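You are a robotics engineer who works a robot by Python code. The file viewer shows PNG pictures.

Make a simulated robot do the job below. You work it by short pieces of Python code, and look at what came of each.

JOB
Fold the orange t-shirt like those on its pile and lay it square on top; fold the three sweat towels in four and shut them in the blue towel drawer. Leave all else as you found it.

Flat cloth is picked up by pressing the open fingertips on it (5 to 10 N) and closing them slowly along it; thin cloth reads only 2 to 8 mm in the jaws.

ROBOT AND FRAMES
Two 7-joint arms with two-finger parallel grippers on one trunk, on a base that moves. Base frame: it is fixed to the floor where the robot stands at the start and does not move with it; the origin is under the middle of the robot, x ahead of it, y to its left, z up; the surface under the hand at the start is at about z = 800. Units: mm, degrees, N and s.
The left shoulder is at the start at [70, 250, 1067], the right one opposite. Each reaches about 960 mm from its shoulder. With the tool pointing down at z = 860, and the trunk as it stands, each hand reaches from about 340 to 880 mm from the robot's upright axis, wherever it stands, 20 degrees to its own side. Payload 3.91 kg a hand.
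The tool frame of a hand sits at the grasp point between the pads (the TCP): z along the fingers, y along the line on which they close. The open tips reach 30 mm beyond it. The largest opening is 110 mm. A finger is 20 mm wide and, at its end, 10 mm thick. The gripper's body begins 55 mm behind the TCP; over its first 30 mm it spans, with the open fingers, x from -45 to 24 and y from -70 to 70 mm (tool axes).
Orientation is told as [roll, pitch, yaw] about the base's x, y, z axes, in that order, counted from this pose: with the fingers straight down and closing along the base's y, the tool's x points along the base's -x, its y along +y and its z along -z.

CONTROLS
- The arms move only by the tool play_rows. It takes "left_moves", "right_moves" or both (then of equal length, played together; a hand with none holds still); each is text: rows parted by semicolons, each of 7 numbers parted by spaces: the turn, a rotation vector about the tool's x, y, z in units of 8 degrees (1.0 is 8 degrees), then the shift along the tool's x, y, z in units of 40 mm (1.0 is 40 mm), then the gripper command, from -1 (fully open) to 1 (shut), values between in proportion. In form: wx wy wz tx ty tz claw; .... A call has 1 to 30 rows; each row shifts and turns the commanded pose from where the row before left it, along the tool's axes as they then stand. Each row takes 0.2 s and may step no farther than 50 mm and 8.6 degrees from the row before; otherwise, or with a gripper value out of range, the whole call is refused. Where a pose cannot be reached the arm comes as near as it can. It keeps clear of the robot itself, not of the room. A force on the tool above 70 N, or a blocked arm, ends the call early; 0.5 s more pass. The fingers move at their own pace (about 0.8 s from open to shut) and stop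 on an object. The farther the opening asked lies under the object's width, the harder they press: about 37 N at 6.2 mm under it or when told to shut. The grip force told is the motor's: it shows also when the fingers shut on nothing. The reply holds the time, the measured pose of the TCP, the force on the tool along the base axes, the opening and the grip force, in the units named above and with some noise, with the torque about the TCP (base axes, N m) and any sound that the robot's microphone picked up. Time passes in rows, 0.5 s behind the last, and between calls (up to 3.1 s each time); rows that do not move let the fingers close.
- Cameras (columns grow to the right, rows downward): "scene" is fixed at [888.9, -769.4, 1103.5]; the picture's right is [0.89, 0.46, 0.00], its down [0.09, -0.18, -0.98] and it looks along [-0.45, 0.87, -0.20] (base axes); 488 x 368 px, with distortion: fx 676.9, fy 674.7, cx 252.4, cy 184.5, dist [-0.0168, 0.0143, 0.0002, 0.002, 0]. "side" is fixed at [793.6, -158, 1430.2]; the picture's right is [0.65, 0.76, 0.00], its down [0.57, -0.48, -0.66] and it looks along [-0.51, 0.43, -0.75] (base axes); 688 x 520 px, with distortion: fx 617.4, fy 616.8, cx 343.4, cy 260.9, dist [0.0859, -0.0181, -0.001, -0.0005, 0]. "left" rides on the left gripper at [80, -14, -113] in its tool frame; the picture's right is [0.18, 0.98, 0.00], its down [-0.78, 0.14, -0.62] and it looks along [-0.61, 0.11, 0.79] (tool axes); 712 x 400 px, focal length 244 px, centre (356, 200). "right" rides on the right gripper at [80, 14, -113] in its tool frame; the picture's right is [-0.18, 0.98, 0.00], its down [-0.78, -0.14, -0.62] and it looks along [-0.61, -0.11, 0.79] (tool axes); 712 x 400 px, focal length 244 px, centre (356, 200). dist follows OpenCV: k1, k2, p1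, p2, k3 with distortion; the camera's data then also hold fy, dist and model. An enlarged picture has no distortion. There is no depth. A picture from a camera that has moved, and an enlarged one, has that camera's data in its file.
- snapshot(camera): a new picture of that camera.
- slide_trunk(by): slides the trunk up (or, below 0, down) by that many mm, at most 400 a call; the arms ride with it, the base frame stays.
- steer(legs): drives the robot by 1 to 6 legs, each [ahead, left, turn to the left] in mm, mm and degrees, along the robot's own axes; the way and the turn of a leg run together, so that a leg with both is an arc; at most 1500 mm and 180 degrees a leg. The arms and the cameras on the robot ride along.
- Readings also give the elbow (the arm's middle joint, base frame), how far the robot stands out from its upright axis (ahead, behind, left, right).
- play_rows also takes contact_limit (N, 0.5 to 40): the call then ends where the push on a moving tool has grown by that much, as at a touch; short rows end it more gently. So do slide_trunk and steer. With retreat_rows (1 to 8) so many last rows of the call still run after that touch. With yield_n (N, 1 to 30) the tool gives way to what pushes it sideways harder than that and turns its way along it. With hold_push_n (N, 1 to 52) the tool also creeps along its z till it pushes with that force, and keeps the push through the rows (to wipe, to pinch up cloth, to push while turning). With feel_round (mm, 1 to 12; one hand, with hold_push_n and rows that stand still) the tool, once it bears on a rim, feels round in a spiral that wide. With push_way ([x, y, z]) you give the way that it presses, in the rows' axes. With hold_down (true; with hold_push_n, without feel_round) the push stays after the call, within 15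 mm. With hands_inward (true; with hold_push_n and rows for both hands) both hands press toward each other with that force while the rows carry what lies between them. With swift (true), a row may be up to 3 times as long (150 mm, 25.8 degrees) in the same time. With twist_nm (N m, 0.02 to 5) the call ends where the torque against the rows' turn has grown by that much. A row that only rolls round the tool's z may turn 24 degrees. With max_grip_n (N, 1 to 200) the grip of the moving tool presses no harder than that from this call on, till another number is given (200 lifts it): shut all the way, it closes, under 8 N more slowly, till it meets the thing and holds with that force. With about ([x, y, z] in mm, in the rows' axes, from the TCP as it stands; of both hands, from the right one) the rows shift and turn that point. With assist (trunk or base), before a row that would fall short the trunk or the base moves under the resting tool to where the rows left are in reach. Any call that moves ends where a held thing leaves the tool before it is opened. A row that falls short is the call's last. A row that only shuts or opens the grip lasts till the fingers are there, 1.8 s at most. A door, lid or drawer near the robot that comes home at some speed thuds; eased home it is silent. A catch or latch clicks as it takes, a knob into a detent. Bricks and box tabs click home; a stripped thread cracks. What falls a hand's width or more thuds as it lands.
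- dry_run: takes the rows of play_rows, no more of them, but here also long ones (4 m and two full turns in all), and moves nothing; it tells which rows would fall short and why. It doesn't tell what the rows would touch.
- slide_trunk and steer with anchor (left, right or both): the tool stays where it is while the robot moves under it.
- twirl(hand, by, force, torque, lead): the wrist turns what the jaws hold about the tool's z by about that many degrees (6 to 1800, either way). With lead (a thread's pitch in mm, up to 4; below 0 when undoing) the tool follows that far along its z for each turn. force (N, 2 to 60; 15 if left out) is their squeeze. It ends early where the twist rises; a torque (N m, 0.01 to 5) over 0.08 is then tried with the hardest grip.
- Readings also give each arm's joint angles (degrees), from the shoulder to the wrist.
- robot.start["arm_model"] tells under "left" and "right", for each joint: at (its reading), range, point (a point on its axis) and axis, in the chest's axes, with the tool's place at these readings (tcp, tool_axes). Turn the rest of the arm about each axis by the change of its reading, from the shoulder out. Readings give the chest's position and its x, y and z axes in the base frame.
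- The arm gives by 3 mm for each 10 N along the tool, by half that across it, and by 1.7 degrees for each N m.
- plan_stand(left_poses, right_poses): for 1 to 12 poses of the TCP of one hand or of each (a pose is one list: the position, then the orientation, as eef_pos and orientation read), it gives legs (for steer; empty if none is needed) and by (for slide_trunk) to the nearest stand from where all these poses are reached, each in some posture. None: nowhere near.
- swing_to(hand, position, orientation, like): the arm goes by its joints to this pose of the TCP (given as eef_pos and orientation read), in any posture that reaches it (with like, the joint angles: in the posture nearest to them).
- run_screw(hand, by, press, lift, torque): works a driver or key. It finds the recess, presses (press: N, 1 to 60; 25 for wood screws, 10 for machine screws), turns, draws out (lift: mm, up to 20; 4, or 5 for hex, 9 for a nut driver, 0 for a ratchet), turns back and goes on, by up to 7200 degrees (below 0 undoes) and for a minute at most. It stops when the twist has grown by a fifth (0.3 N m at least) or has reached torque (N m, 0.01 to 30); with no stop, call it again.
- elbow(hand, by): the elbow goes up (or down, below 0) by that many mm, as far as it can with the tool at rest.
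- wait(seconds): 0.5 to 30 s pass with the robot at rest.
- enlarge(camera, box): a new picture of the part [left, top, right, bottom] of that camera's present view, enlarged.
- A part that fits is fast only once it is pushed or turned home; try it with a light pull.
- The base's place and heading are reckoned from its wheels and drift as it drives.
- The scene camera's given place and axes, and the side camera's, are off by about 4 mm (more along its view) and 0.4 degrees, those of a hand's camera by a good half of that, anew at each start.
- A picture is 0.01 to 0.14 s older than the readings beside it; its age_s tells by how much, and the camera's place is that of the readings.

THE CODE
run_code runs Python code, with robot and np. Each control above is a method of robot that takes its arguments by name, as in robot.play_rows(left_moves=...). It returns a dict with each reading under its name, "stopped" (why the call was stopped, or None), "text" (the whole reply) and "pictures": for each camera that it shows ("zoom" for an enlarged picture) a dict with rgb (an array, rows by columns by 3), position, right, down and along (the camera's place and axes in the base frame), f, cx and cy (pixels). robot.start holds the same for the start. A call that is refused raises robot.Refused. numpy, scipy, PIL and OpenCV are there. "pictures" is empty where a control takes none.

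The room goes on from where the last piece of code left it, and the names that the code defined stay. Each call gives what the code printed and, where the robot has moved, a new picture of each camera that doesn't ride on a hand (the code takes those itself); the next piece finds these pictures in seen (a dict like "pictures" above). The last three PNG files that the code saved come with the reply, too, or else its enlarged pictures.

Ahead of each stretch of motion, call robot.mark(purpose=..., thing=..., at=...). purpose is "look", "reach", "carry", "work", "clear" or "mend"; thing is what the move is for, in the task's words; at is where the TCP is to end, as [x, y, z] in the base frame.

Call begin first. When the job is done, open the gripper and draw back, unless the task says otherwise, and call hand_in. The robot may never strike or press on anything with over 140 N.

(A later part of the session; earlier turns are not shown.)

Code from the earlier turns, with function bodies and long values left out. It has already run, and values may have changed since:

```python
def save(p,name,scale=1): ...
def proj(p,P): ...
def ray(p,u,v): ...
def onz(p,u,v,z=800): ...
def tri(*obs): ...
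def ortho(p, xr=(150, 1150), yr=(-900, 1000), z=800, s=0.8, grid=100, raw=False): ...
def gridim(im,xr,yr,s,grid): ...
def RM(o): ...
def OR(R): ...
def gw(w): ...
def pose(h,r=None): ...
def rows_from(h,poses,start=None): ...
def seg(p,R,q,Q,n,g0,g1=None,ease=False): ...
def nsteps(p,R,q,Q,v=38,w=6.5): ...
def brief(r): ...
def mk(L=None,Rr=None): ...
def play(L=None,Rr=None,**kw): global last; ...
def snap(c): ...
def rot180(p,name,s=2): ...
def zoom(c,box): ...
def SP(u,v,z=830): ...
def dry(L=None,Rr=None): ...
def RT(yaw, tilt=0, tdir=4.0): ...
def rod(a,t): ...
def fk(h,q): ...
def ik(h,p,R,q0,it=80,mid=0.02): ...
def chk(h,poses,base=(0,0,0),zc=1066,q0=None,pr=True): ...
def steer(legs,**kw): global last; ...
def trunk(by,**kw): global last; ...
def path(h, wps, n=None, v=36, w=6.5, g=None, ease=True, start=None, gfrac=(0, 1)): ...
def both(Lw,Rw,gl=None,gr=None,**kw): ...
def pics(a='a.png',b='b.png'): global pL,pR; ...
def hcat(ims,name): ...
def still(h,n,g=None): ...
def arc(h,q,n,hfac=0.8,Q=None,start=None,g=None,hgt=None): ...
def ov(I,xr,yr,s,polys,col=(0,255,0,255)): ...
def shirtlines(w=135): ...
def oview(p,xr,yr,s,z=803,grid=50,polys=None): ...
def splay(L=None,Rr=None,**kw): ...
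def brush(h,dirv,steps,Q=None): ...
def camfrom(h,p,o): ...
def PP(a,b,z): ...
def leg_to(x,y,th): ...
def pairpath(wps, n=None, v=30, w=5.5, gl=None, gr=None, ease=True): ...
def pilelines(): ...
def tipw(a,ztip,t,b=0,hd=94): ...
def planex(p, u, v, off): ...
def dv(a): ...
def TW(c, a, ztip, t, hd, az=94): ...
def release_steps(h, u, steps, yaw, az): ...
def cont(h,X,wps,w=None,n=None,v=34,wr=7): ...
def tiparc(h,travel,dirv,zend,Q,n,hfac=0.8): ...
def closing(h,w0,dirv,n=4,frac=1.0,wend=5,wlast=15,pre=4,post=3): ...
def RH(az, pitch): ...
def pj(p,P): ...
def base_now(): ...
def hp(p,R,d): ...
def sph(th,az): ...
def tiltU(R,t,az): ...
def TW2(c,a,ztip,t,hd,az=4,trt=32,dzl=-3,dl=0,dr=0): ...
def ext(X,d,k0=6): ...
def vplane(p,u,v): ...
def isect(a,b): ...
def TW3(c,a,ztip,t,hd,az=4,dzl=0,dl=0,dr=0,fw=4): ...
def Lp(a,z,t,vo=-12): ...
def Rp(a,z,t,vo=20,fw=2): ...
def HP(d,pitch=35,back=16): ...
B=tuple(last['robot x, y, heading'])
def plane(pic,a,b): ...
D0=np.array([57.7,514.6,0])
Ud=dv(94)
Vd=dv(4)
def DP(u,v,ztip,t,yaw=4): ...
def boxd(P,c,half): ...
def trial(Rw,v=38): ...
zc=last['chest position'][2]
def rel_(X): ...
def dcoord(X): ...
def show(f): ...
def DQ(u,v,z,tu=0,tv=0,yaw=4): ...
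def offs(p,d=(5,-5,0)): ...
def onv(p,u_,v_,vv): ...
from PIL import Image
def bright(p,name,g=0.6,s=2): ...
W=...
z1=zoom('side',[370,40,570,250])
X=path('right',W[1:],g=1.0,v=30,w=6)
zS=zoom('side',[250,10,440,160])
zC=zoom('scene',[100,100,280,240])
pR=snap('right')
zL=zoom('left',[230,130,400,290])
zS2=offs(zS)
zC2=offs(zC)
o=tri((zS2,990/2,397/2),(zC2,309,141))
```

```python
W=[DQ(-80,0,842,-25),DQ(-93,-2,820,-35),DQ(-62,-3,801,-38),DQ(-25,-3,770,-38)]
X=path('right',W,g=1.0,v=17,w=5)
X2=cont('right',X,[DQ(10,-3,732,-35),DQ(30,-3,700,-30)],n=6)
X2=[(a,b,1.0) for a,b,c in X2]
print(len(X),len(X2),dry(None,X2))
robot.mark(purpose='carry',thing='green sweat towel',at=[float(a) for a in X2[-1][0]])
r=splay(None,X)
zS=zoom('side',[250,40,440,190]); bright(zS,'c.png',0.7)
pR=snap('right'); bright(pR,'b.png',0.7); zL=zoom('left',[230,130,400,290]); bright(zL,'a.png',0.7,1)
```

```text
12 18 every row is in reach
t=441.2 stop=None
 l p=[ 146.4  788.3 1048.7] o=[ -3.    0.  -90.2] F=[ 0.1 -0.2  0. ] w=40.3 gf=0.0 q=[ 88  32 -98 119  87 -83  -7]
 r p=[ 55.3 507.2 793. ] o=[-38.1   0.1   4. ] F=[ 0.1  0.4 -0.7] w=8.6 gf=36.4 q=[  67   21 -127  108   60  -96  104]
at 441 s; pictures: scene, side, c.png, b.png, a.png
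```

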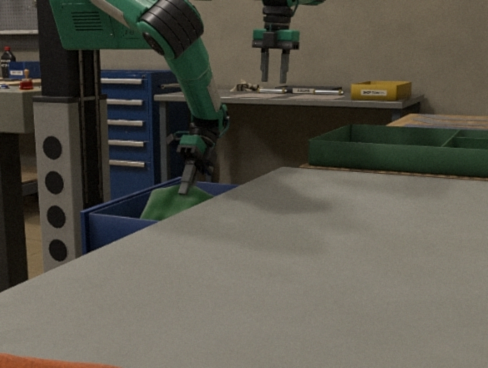

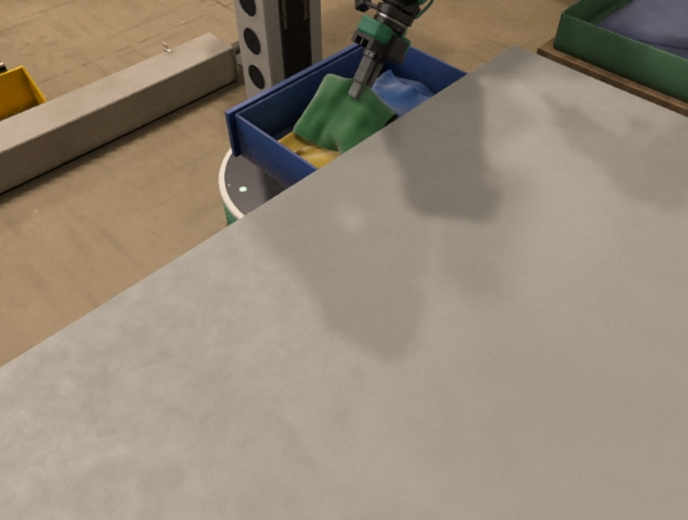

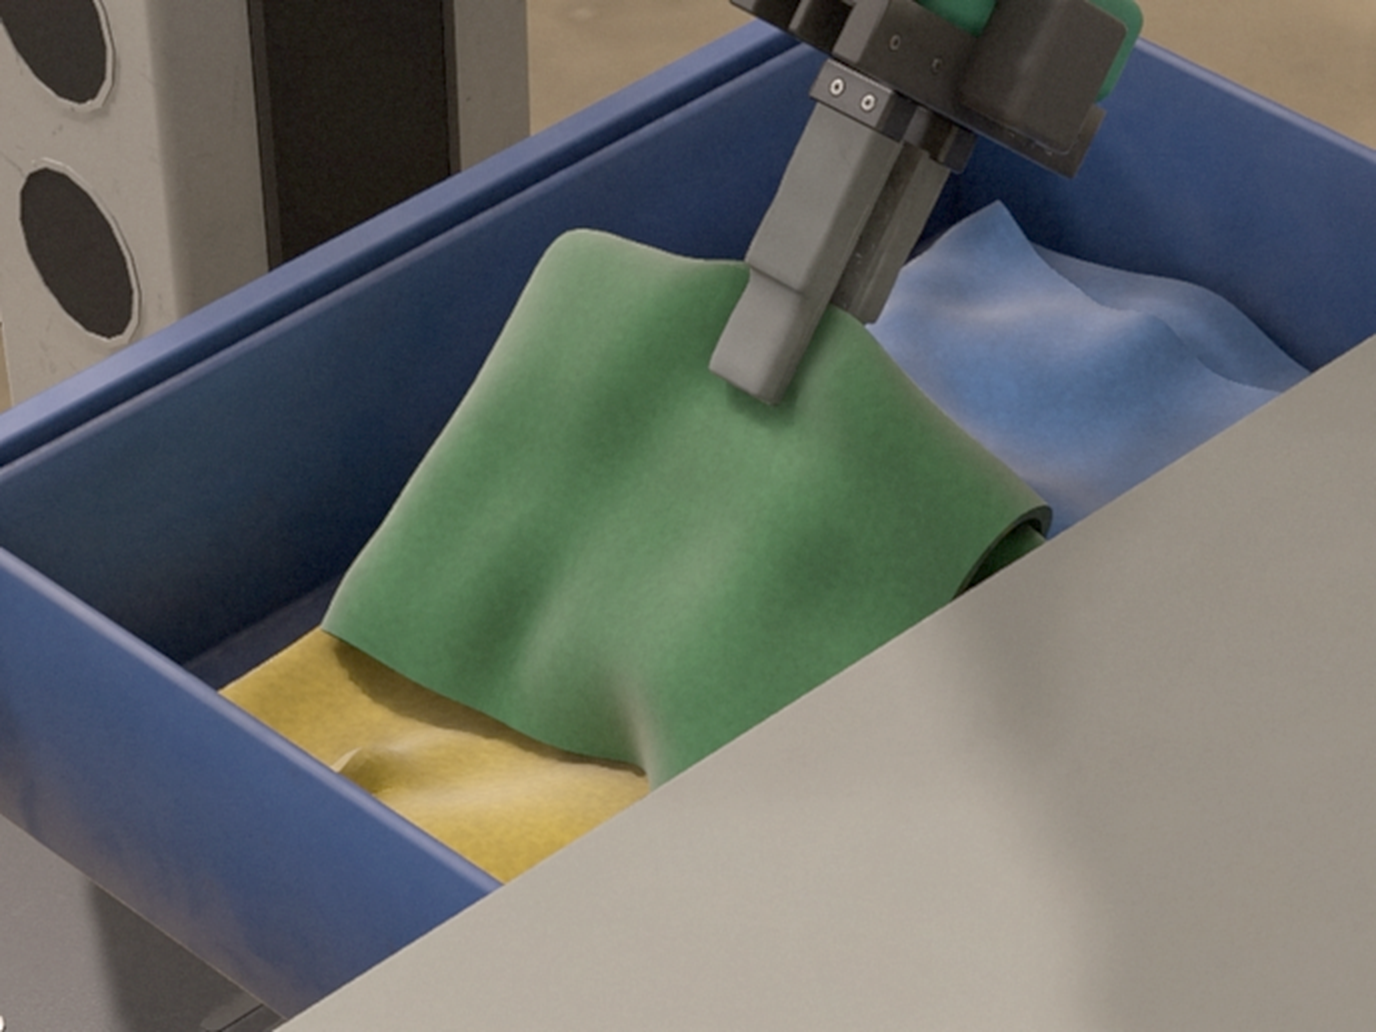

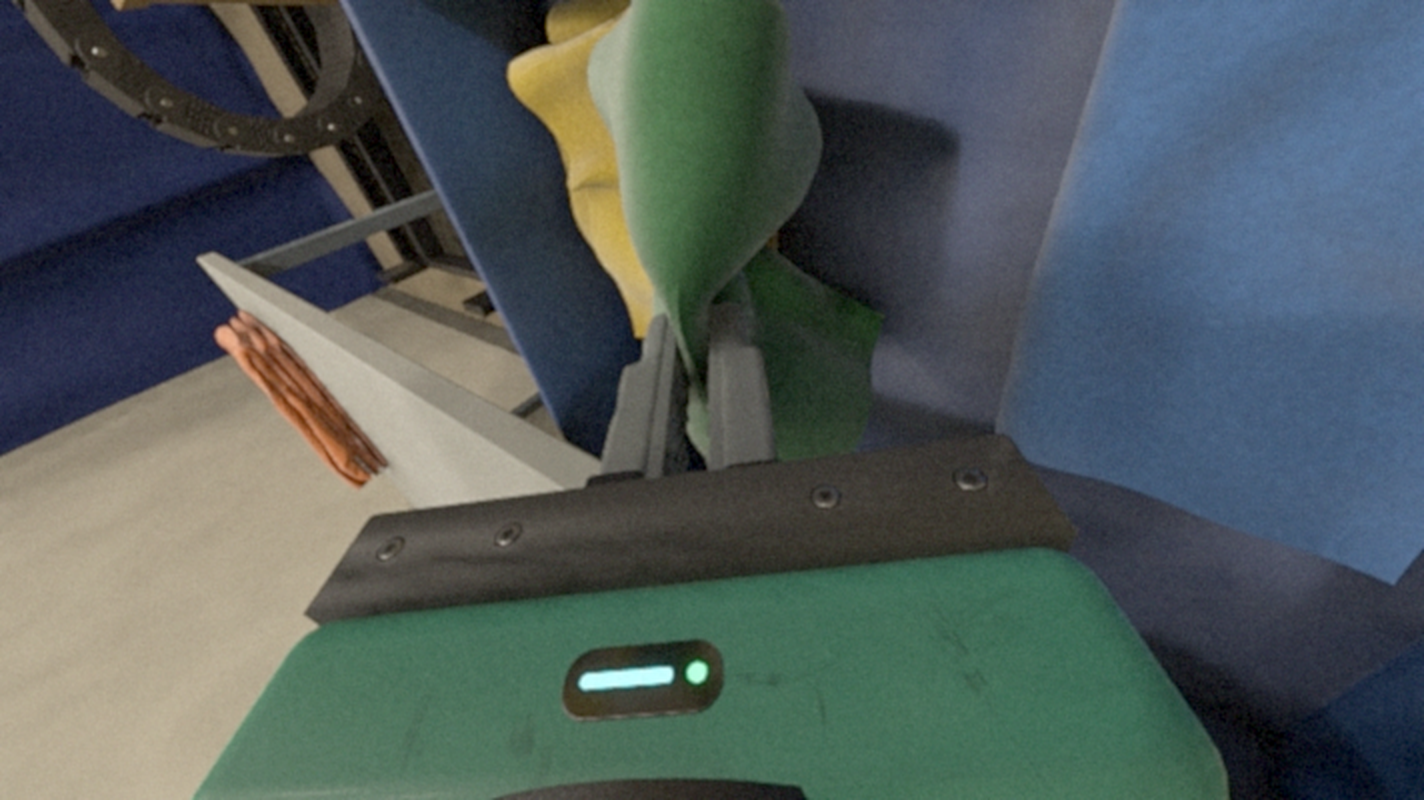

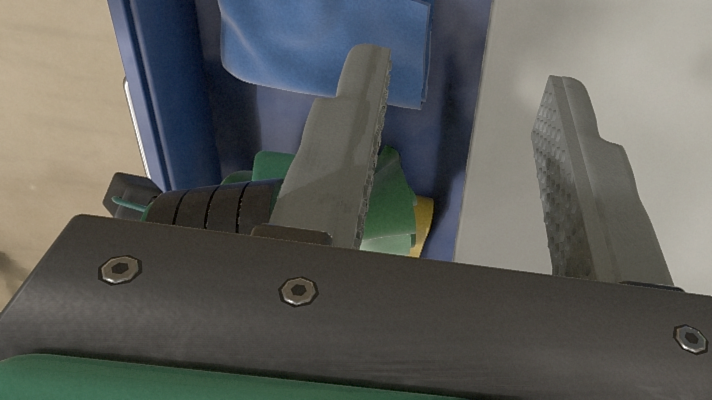

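```python
zL2=zoom('left',[290,165,370,235]); bright(zL2,'a.png',0.65)
zR2=zoom('right',[330,20,490,240]); bright(zR2,'b.png',0.6)
o=tri((zL,388,147),(pR,881/2,318/2)); print('corner',np.round(dcoord(o[0])),o[1])
o=tri((zL,258,152),(pR,820/2,130/2)); print('near loop',np.round(dcoord(o[0])),o[1])
print('tip',np.round(dcoord(pose('right')[0]+30*pose('right')[1][:,2])))
for z in (675,690,705): print(z,np.round(dcoord(onz(pR,881/2,318/2,z))),np.round(dcoord(onz(pR,777/2,250/2,z))),np.round(dcoord(onz(pR,820/2,130/2,z))))
```

```text
corner [ 46. -11. 665.] [0.5688959200678229, 0.5688959200677504]
near loop [-58.   9. 737.] [9.337816719258834, 9.33781671925867]
tip [ -3. -26. 769.]
675 [ 40.  -7. 675.] [ 12. -62. 675.] [-41. -35. 675.]
690 [ 31.  -1. 690.] [  4. -51. 690.] [-44. -27. 690.]
705 [ 21.   5. 705.] [ -3. -41. 705.] [-48. -19. 705.]
at 441 s; pictures: a.png, b.png
```

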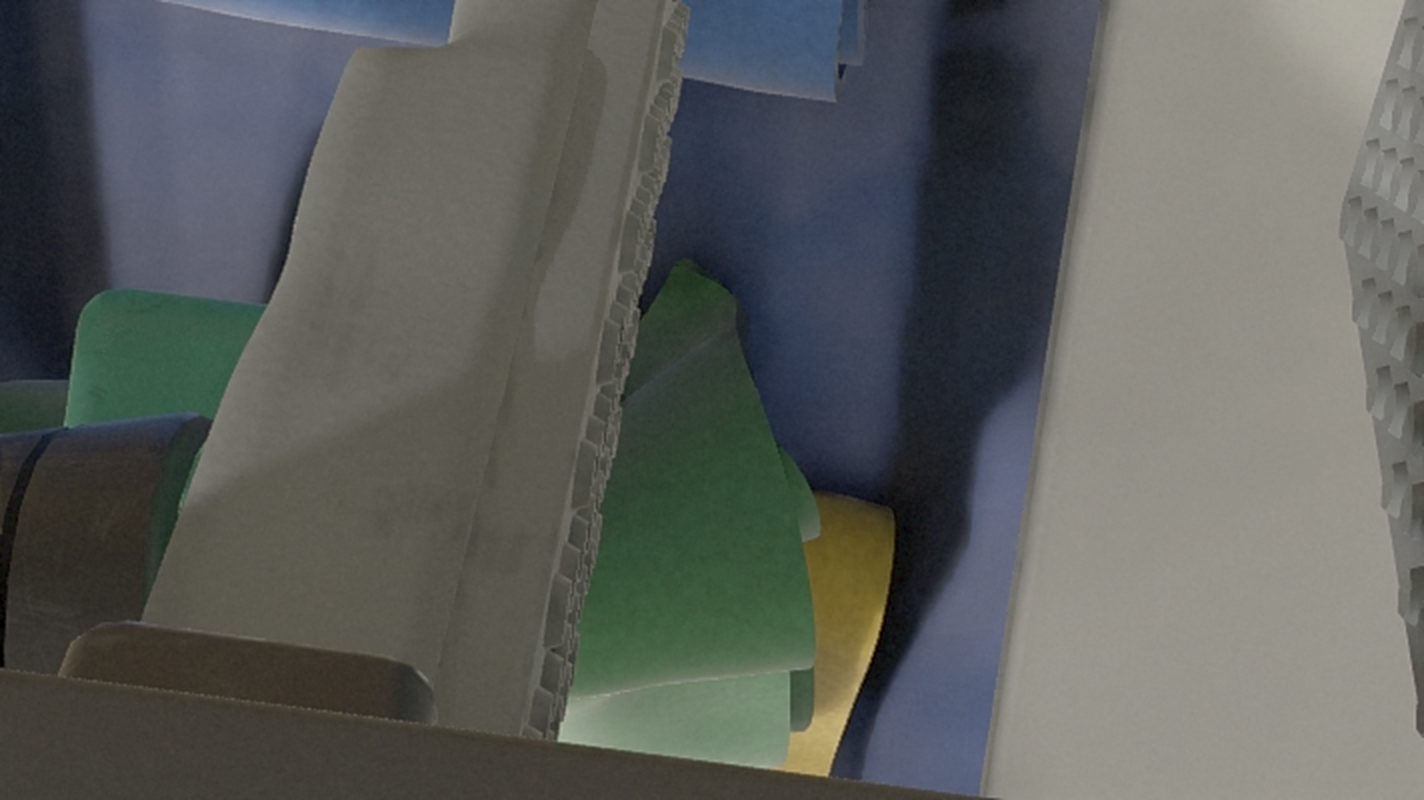

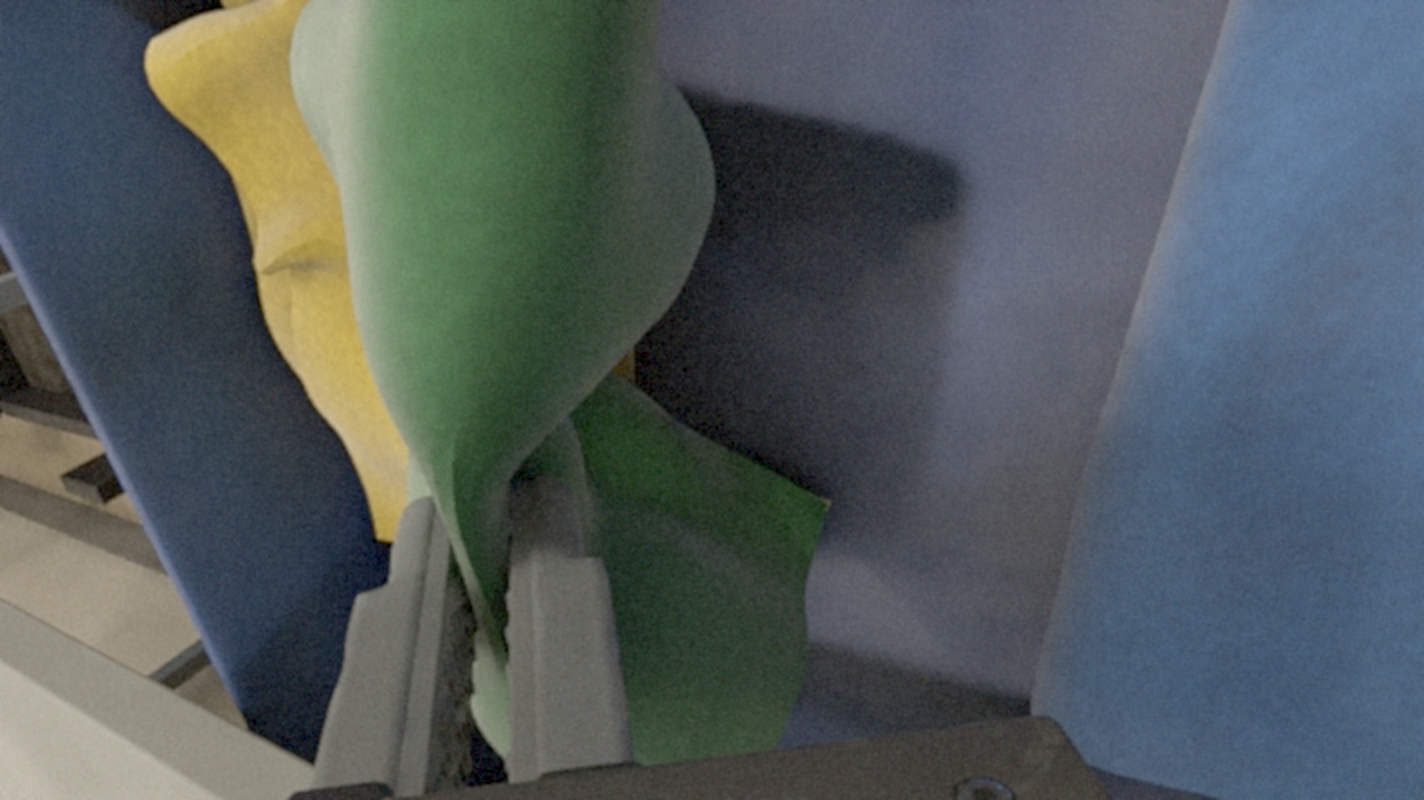

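```python
W=[DQ(-40,-3,812,-38),DQ(-75,-3,826,-38),DQ(-114,-3,820,-38)]
X=path('right',W,g=1.0,v=20,w=5)
print(len(X),dry(None,X))
robot.mark(purpose='mend',thing='green sweat towel',at=[float(a) for a in X[-1][0]])
r=splay(None,X)
zS=zoom('side',[230,40,420,200]); bright(zS,'c.png',0.7)
pR=snap('right'); bright(pR,'b.png',0.7); zC=zoom('scene',[80,130,260,270]); bright(zC,'a.png',0.7,2)
```

```text
7 every row is in reach
t=443.4 stop=None
 l p=[ 146.5  787.9 1048.7] o=[ -3.    0.  -90.2] F=[ 0.  -0.4  0.2] w=40.3 gf=0.0 q=[ 88  32 -98 119  87 -83  -7]
 r p=[ 61.3 418.6 843.9] o=[-38.    0.1   4. ] F=[ 0.   0.  -1.3] w=8.3 gf=35.8 q=[  75   34 -131  120   56  -95  101]
at 444 s; pictures: scene, side, c.png, b.png, a.png
```

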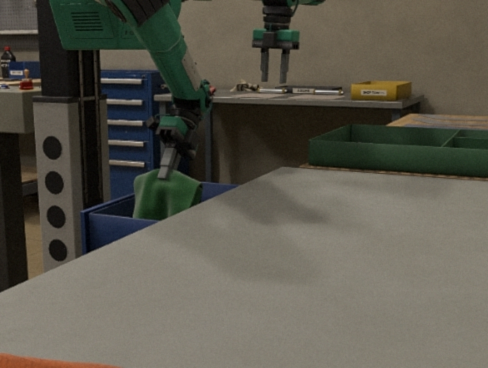

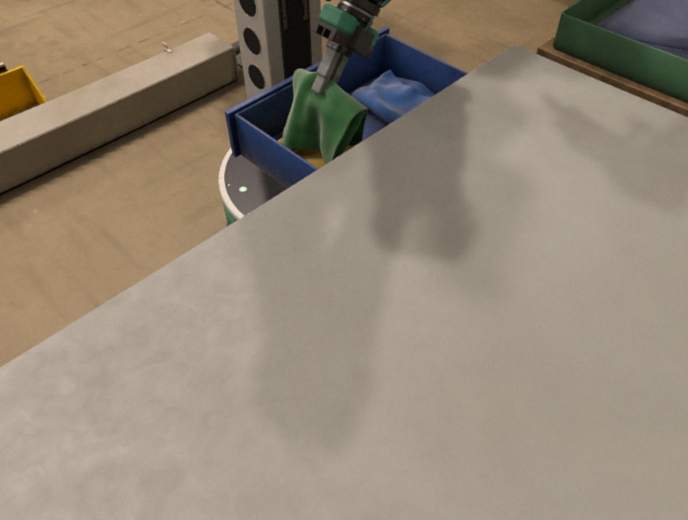

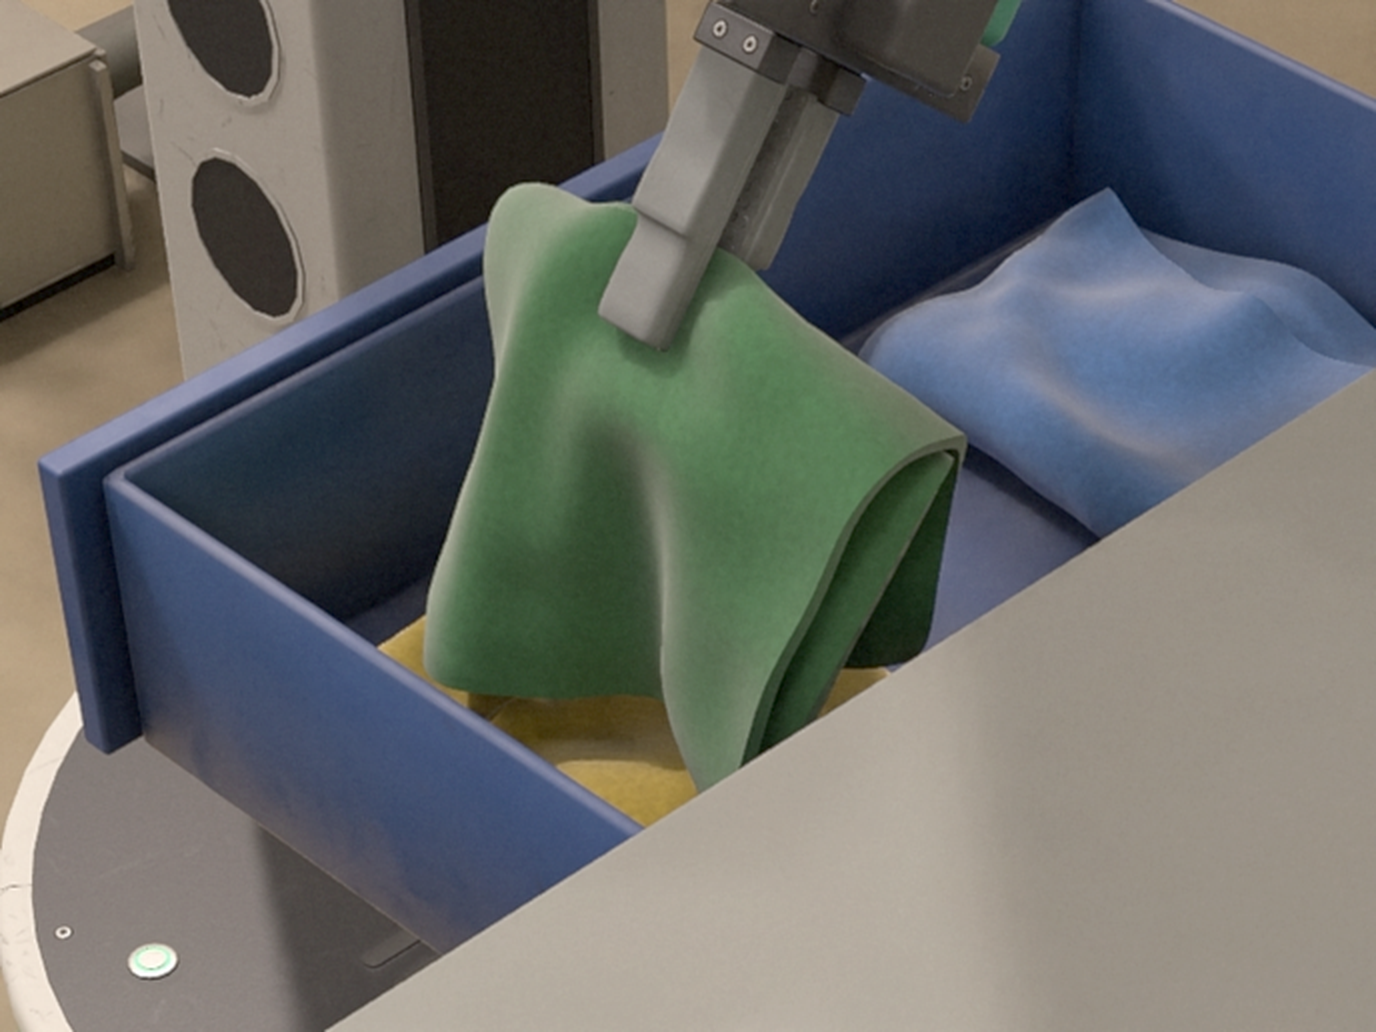

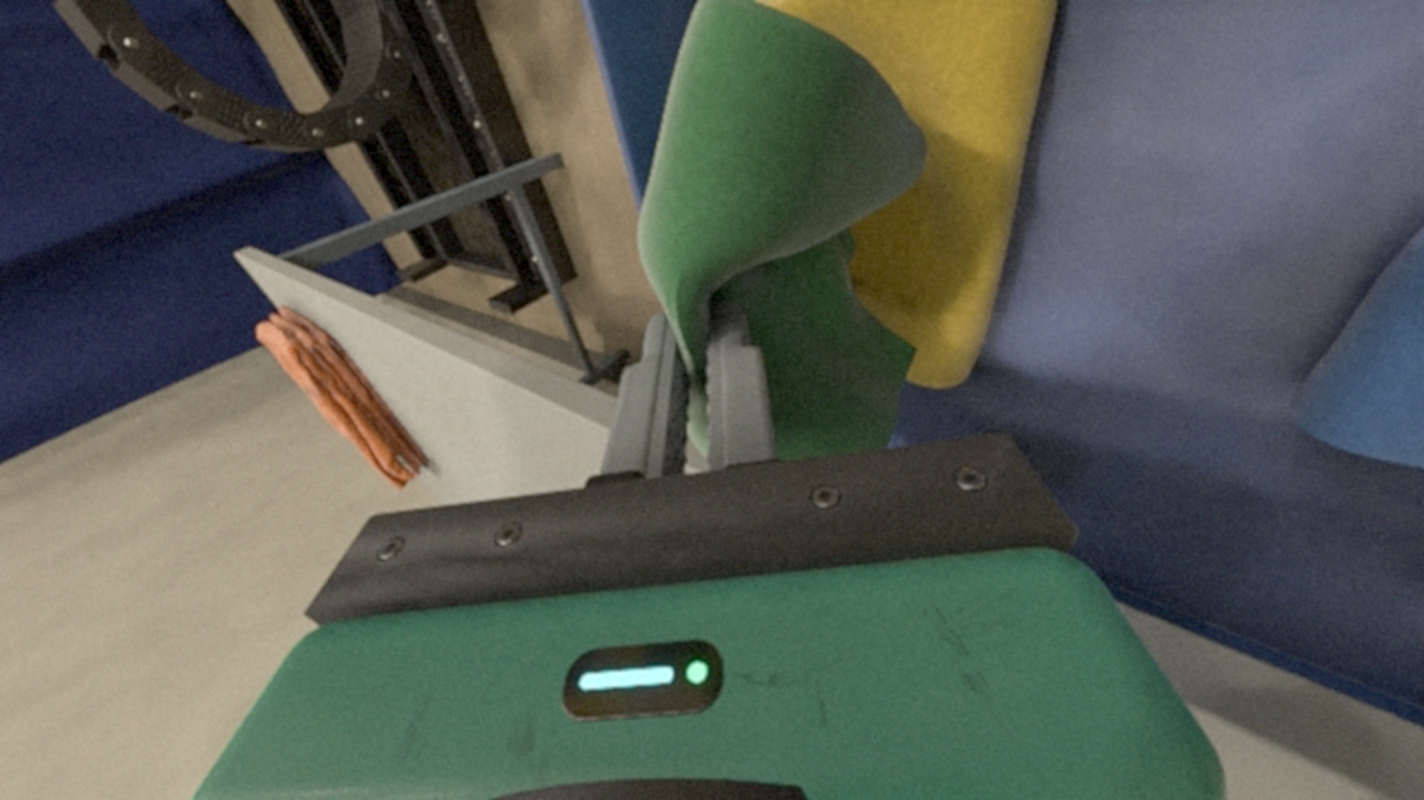

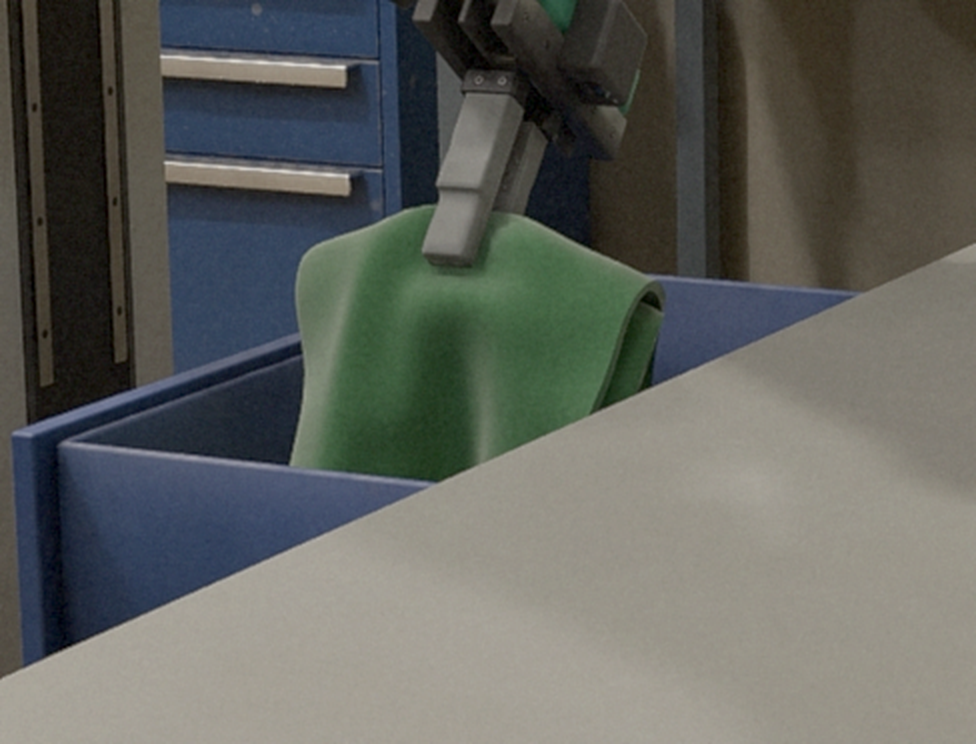

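```python
zS2=offs(zS)
o=tri((zS2,925/2,645/2),(pR,915/2,348/2)); print('corner',np.round(dcoord(o[0])),o[1])
o=tri((zS2,850/2,666/2),(pR,855/2,290/2)); print('edge',np.round(dcoord(o[0])),o[1])
for z in (700,715,730): print(z,np.round(dcoord(onz(pR,915/2,348/2,z))),np.round(dcoord(onz(pR,925/2,150/2,z))),np.round(dcoord(onz(pR,850/2,235/2,z))),'upper near corner',np.round(dcoord(onz(zS2,432/2,675/2,z))),np.round(dcoord(onz(zS2,700/2,790/2,z))))
print('yellow spine',np.round(dcoord(onz(pR,1050/2,30/2,685))),np.round(dcoord(onz(pR,985/2,340/2,685))))
```

```text
corner [ 57. -73. 728.] [7.37238436868267, 7.37238436868257]
edge [ 39. -97. 725.] [16.114859987395455, 16.11485998739549]
700 [ 71. -87. 700.] [-26. -90. 700.] [  12. -123.  700.] upper near corner [ -55. -152.  700.] [  37. -132.  700.]
715 [ 60. -82. 715.] [-30. -85. 715.] [   6. -116.  715.] upper near corner [ -39. -164.  715.] [  51. -144.  715.]
730 [ 50. -77. 730.] [-34. -80. 730.] [  -1. -109.  730.] upper near corner [ -24. -175.  730.] [  64. -156.  730.]
yellow spine [-60. -55. 685.] [ 68. -58. 685.]
at 444 s; pictures: none, as the robot has not moved
```

```python
W1=[DQ(-150,-3,872,-24),DQ(-225,-3,892,-14),DQ(-268,-3,868,-10),DQ(-262,-3,818,-12)]
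X=path('right',W1,g=1.0,v=26,w=5)
W2=[DQ(-236,-3,790,-22),DQ(-190,-3,782,-34),DQ(-120,-3,774,-40),DQ(-60,-3,762,-40)]
X2=[(a,b,1.0) for a,b,c in cont('right',X,W2,v=20,wr=5)]
print(len(X),len(X2),dry(None,X2))
_=chk('right',[(x[0],x[1]) for x in X2[::3]],B,zc)
ps=snap('side')
from PIL import ImageDraw
im=Image.fromarray(ps['rgb']).resize((1376,1040)); d=ImageDraw.Draw(im)
for (u,z,c) in [(-200,759,'red'),(-208,759,'orange'),(-262,700,'cyan')]:
    P=[proj(offs(ps),D0+Ud*u+Vd*v+[0,0,z]) for v in (-125,110)]
    d.line([tuple(2*np.array(q).ravel()[:2]) for q in P],fill=c)
im.crop((380,120,800,480)).resize((1260,1080)).save('a.png')
```

```text
11 24 every row is in reach
   r [ 62. 412. 859.] q [  74   40 -126  123   54  -96   96] err 0 0 margin 19 j6 elbow [ 102.  205. 1204.]
   r [ 65. 366. 905.] q [  79   59 -122  132   52  -87   83] err 0 0 margin 12 j4 elbow [  21.  111. 1249.]
   r [ 71. 281. 918.] q [  83   79 -122  130   55  -74   60] err 0 0 margin 14 j4 elbow [-102.   46. 1282.]
   r [ 73. 255. 866.] q [  77   79 -122  123   52  -65   58] err 0 0 margin 21 j4 elbow [-101.   47. 1271.]
   r [ 71. 277. 826.] q [  70   69 -122  120   44  -70   69] err 0 0 margin 24 j4 elbow [ -48.   71. 1239.]
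   r [ 68. 329. 809.] q [  65   54 -122  118   42  -87   83] err 0 0 margin 25 j3 elbow [  26.  130. 1191.]
   r [ 63. 393. 800.] q [  66   39 -125  114   48  -95   94] err 0 0 margin 20 j6 elbow [  87.  207. 1161.]
   r [ 59. 448. 791.] q [  66   29 -127  110   54  -97  100] err 0 0 margin 18 j6 elbow [ 119.  273. 1146.]
Traceback (most recent call last):
  File "code199", line 12, in <module>
    d.line([tuple(2*np.array(q).ravel()[:2]) for q in P],fill=c)
                    ~~~~~~~~^^^
ValueError: setting an array element with a sequence. The requested array has an inhomogeneous shape after 1 dimensions. The detected shape was (2,) + inhomogeneous part.
at 444 s; pictures: scene, side
```

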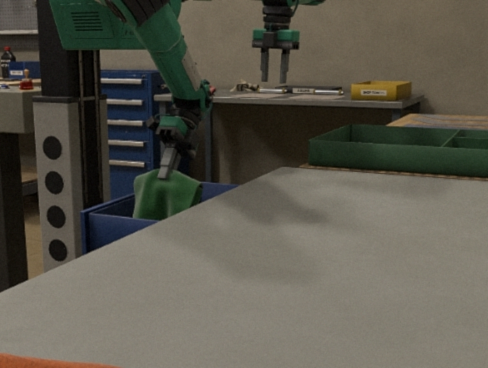

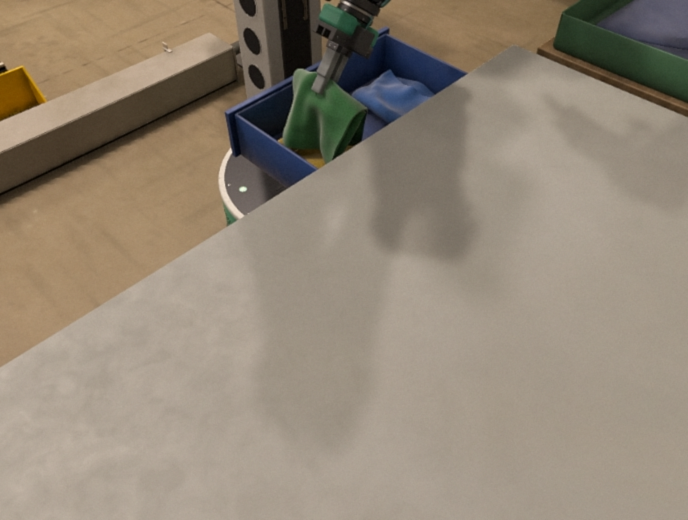

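```python
robot.mark(purpose='mend',thing='green sweat towel',at=[float(a) for a in X[-1][0]])
r=splay(None,X)
zS=zoom('side',[200,70,390,230]); bright(zS,'c.png',0.7)
pR=snap('right'); bright(pR,'b.png',0.7); zC=zoom('scene',[70,150,250,300]); bright(zC,'a.png',0.7,2)
```

```text
t=447.2 stop=None
 l p=[ 146.3  787.1 1048.5] o=[ -3.    0.1 -90.2] F=[ 0.1 -0.2  0.2] w=40.3 gf=0.1 q=[ 88  32 -98 119  87 -83  -8]
 r p=[ 72.6 259.8 847.9] o=[-11.9  -0.3   4.1] F=[-0.1  0.1 -0.7] w=8.3 gf=36.0 q=[  76   76 -125  122   49  -63   62]
at 449 s; pictures: scene, side, c.png, b.png, a.png
```

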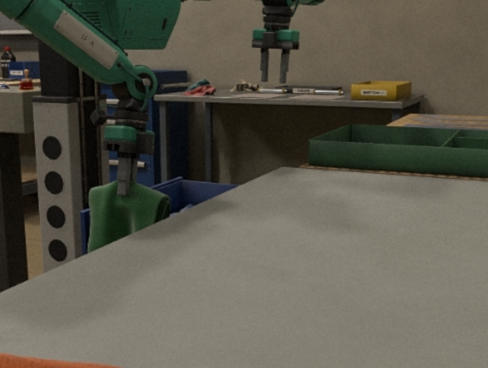

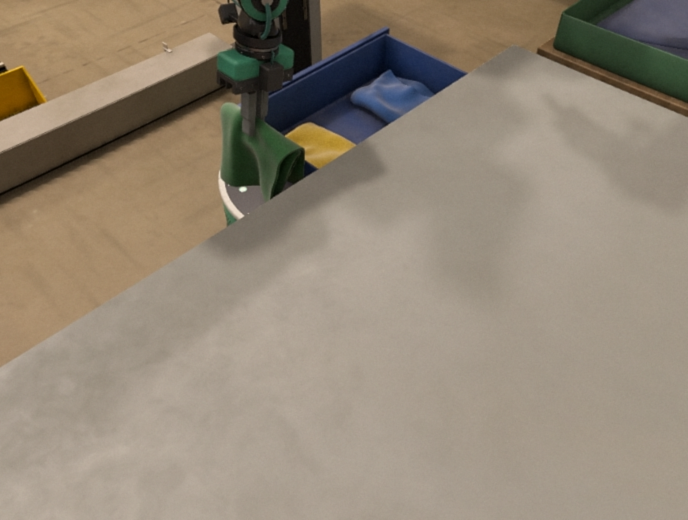

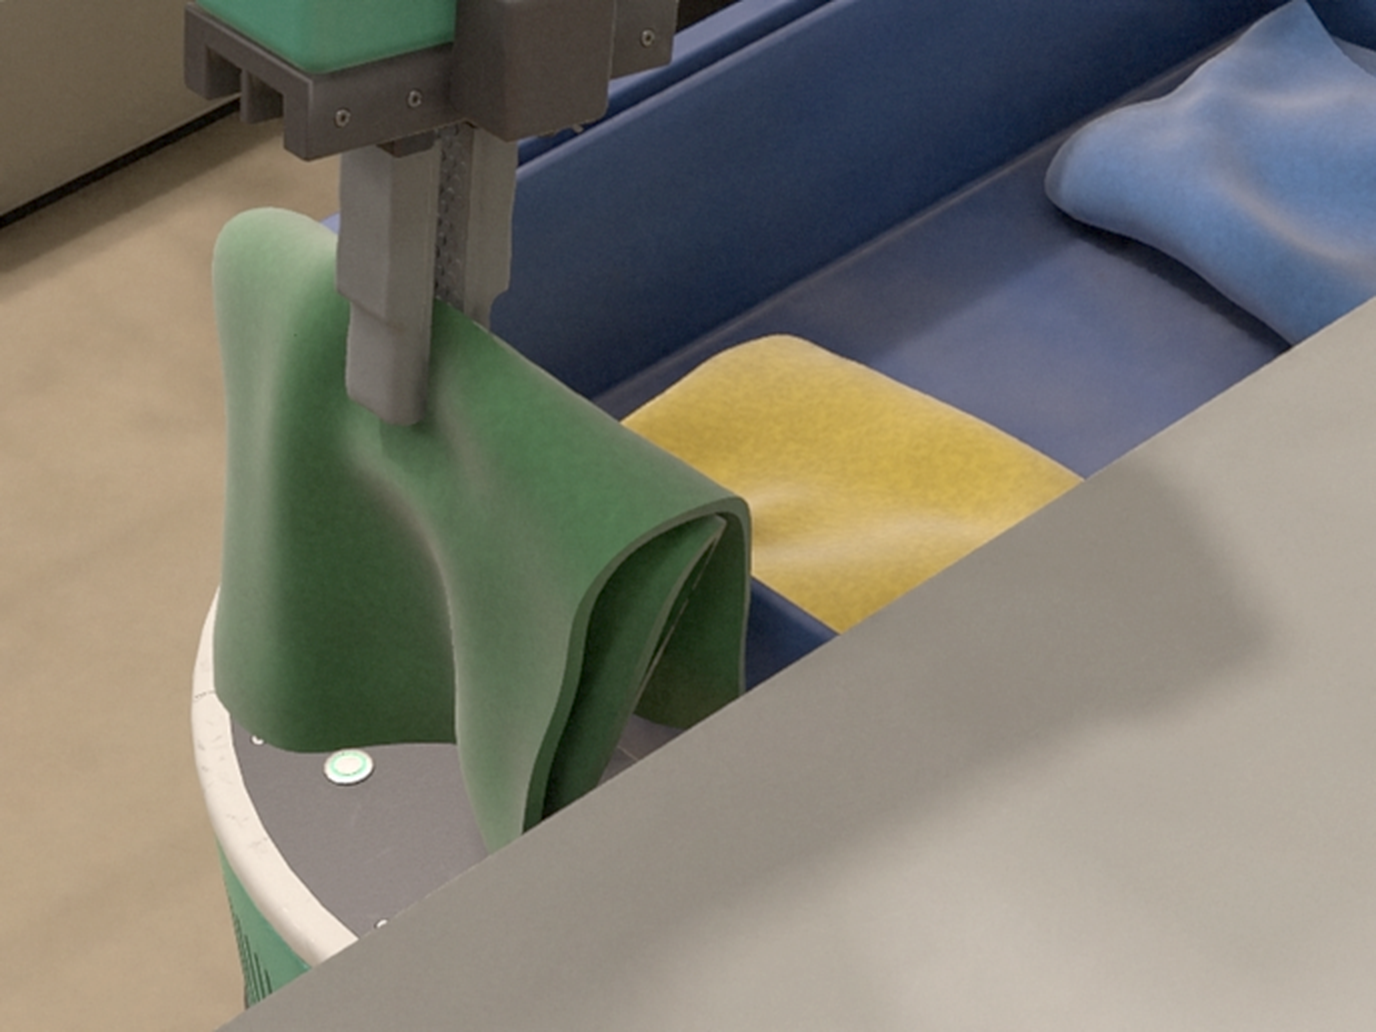

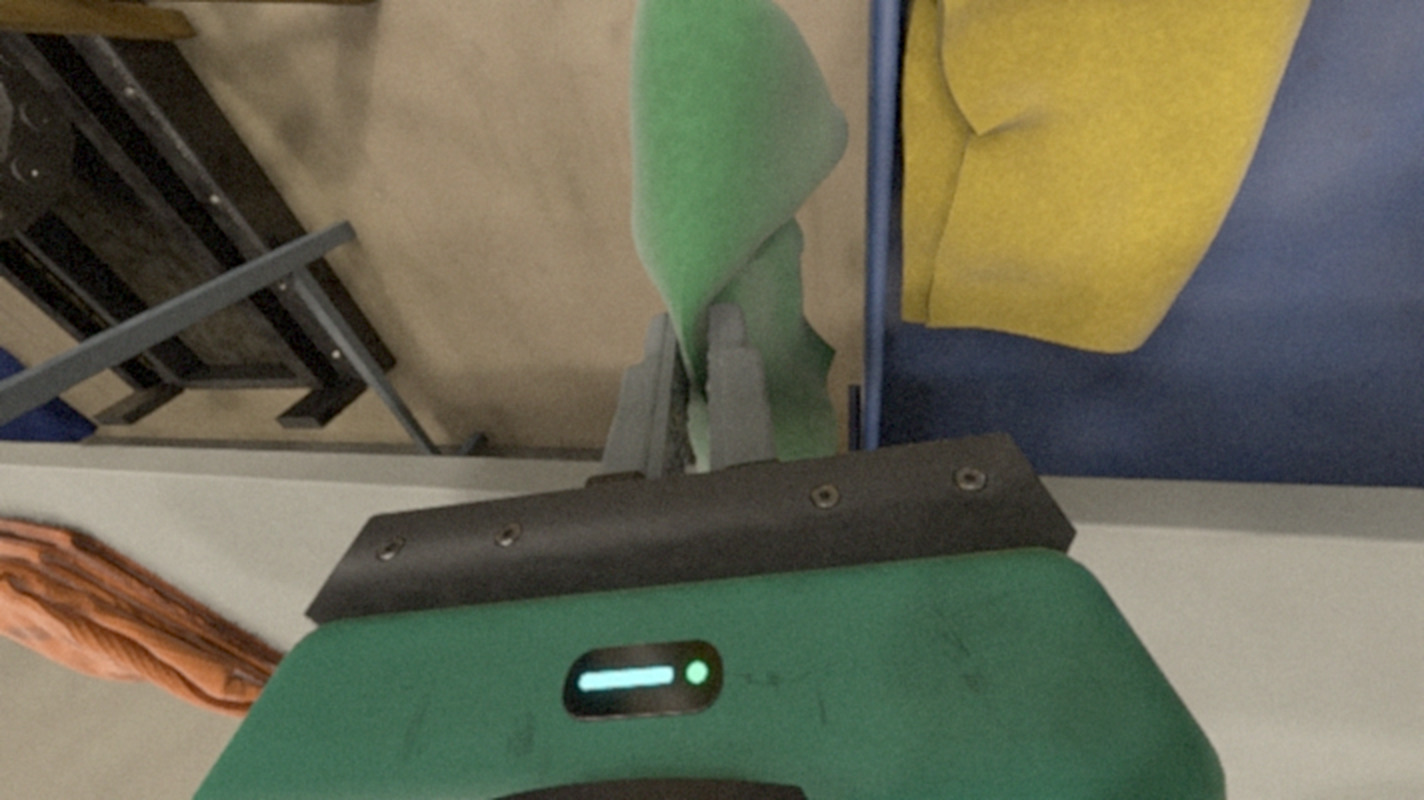

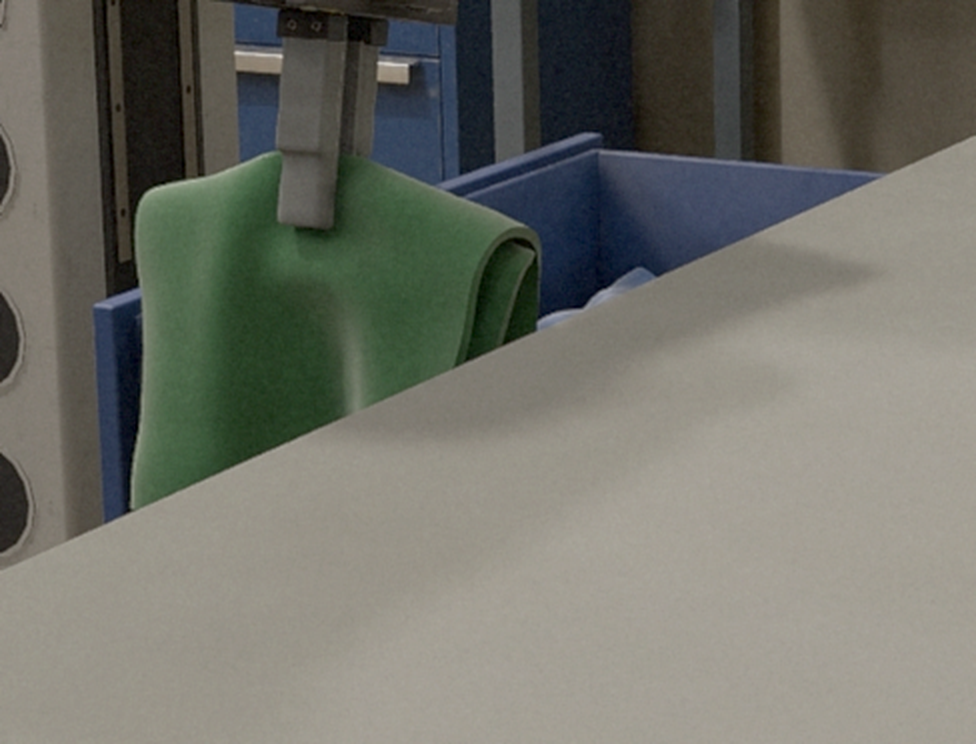

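```python
X=path('right',[DQ(-238,-3,791,-22),DQ(-190,-3,781,-34),DQ(-138,-3,774,-40)],g=1.0,v=17,w=5)
print(len(X))
robot.mark(purpose='carry',thing='green sweat towel',at=[float(a) for a in DQ(30,-3,693,-30)[0]])
r=splay(None,X)
zS=zoom('side',[220,50,410,210]); bright(zS,'c.png',0.7)
pR=snap('right'); bright(pR,'b.png',0.7); zC=zoom('scene',[70,150,250,300]); bright(zC,'a.png',0.7,2)
```

```text
10
t=451.5 stop=None
 l p=[ 146.2  787.7 1048.6] o=[ -3.    0.  -90.2] F=[ 0.2 -0.2  0.2] w=40.3 gf=0.0 q=[ 88  32 -98 119  87 -83  -7]
 r p=[ 62.6 395.  795.9] o=[-39.9   0.1   4. ] F=[ 0.1  0.3 -0.5] w=8.3 gf=35.7 q=[  62   39 -122  113   47  -98   93]
at 452 s; pictures: scene, side, c.png, b.png, a.png
```

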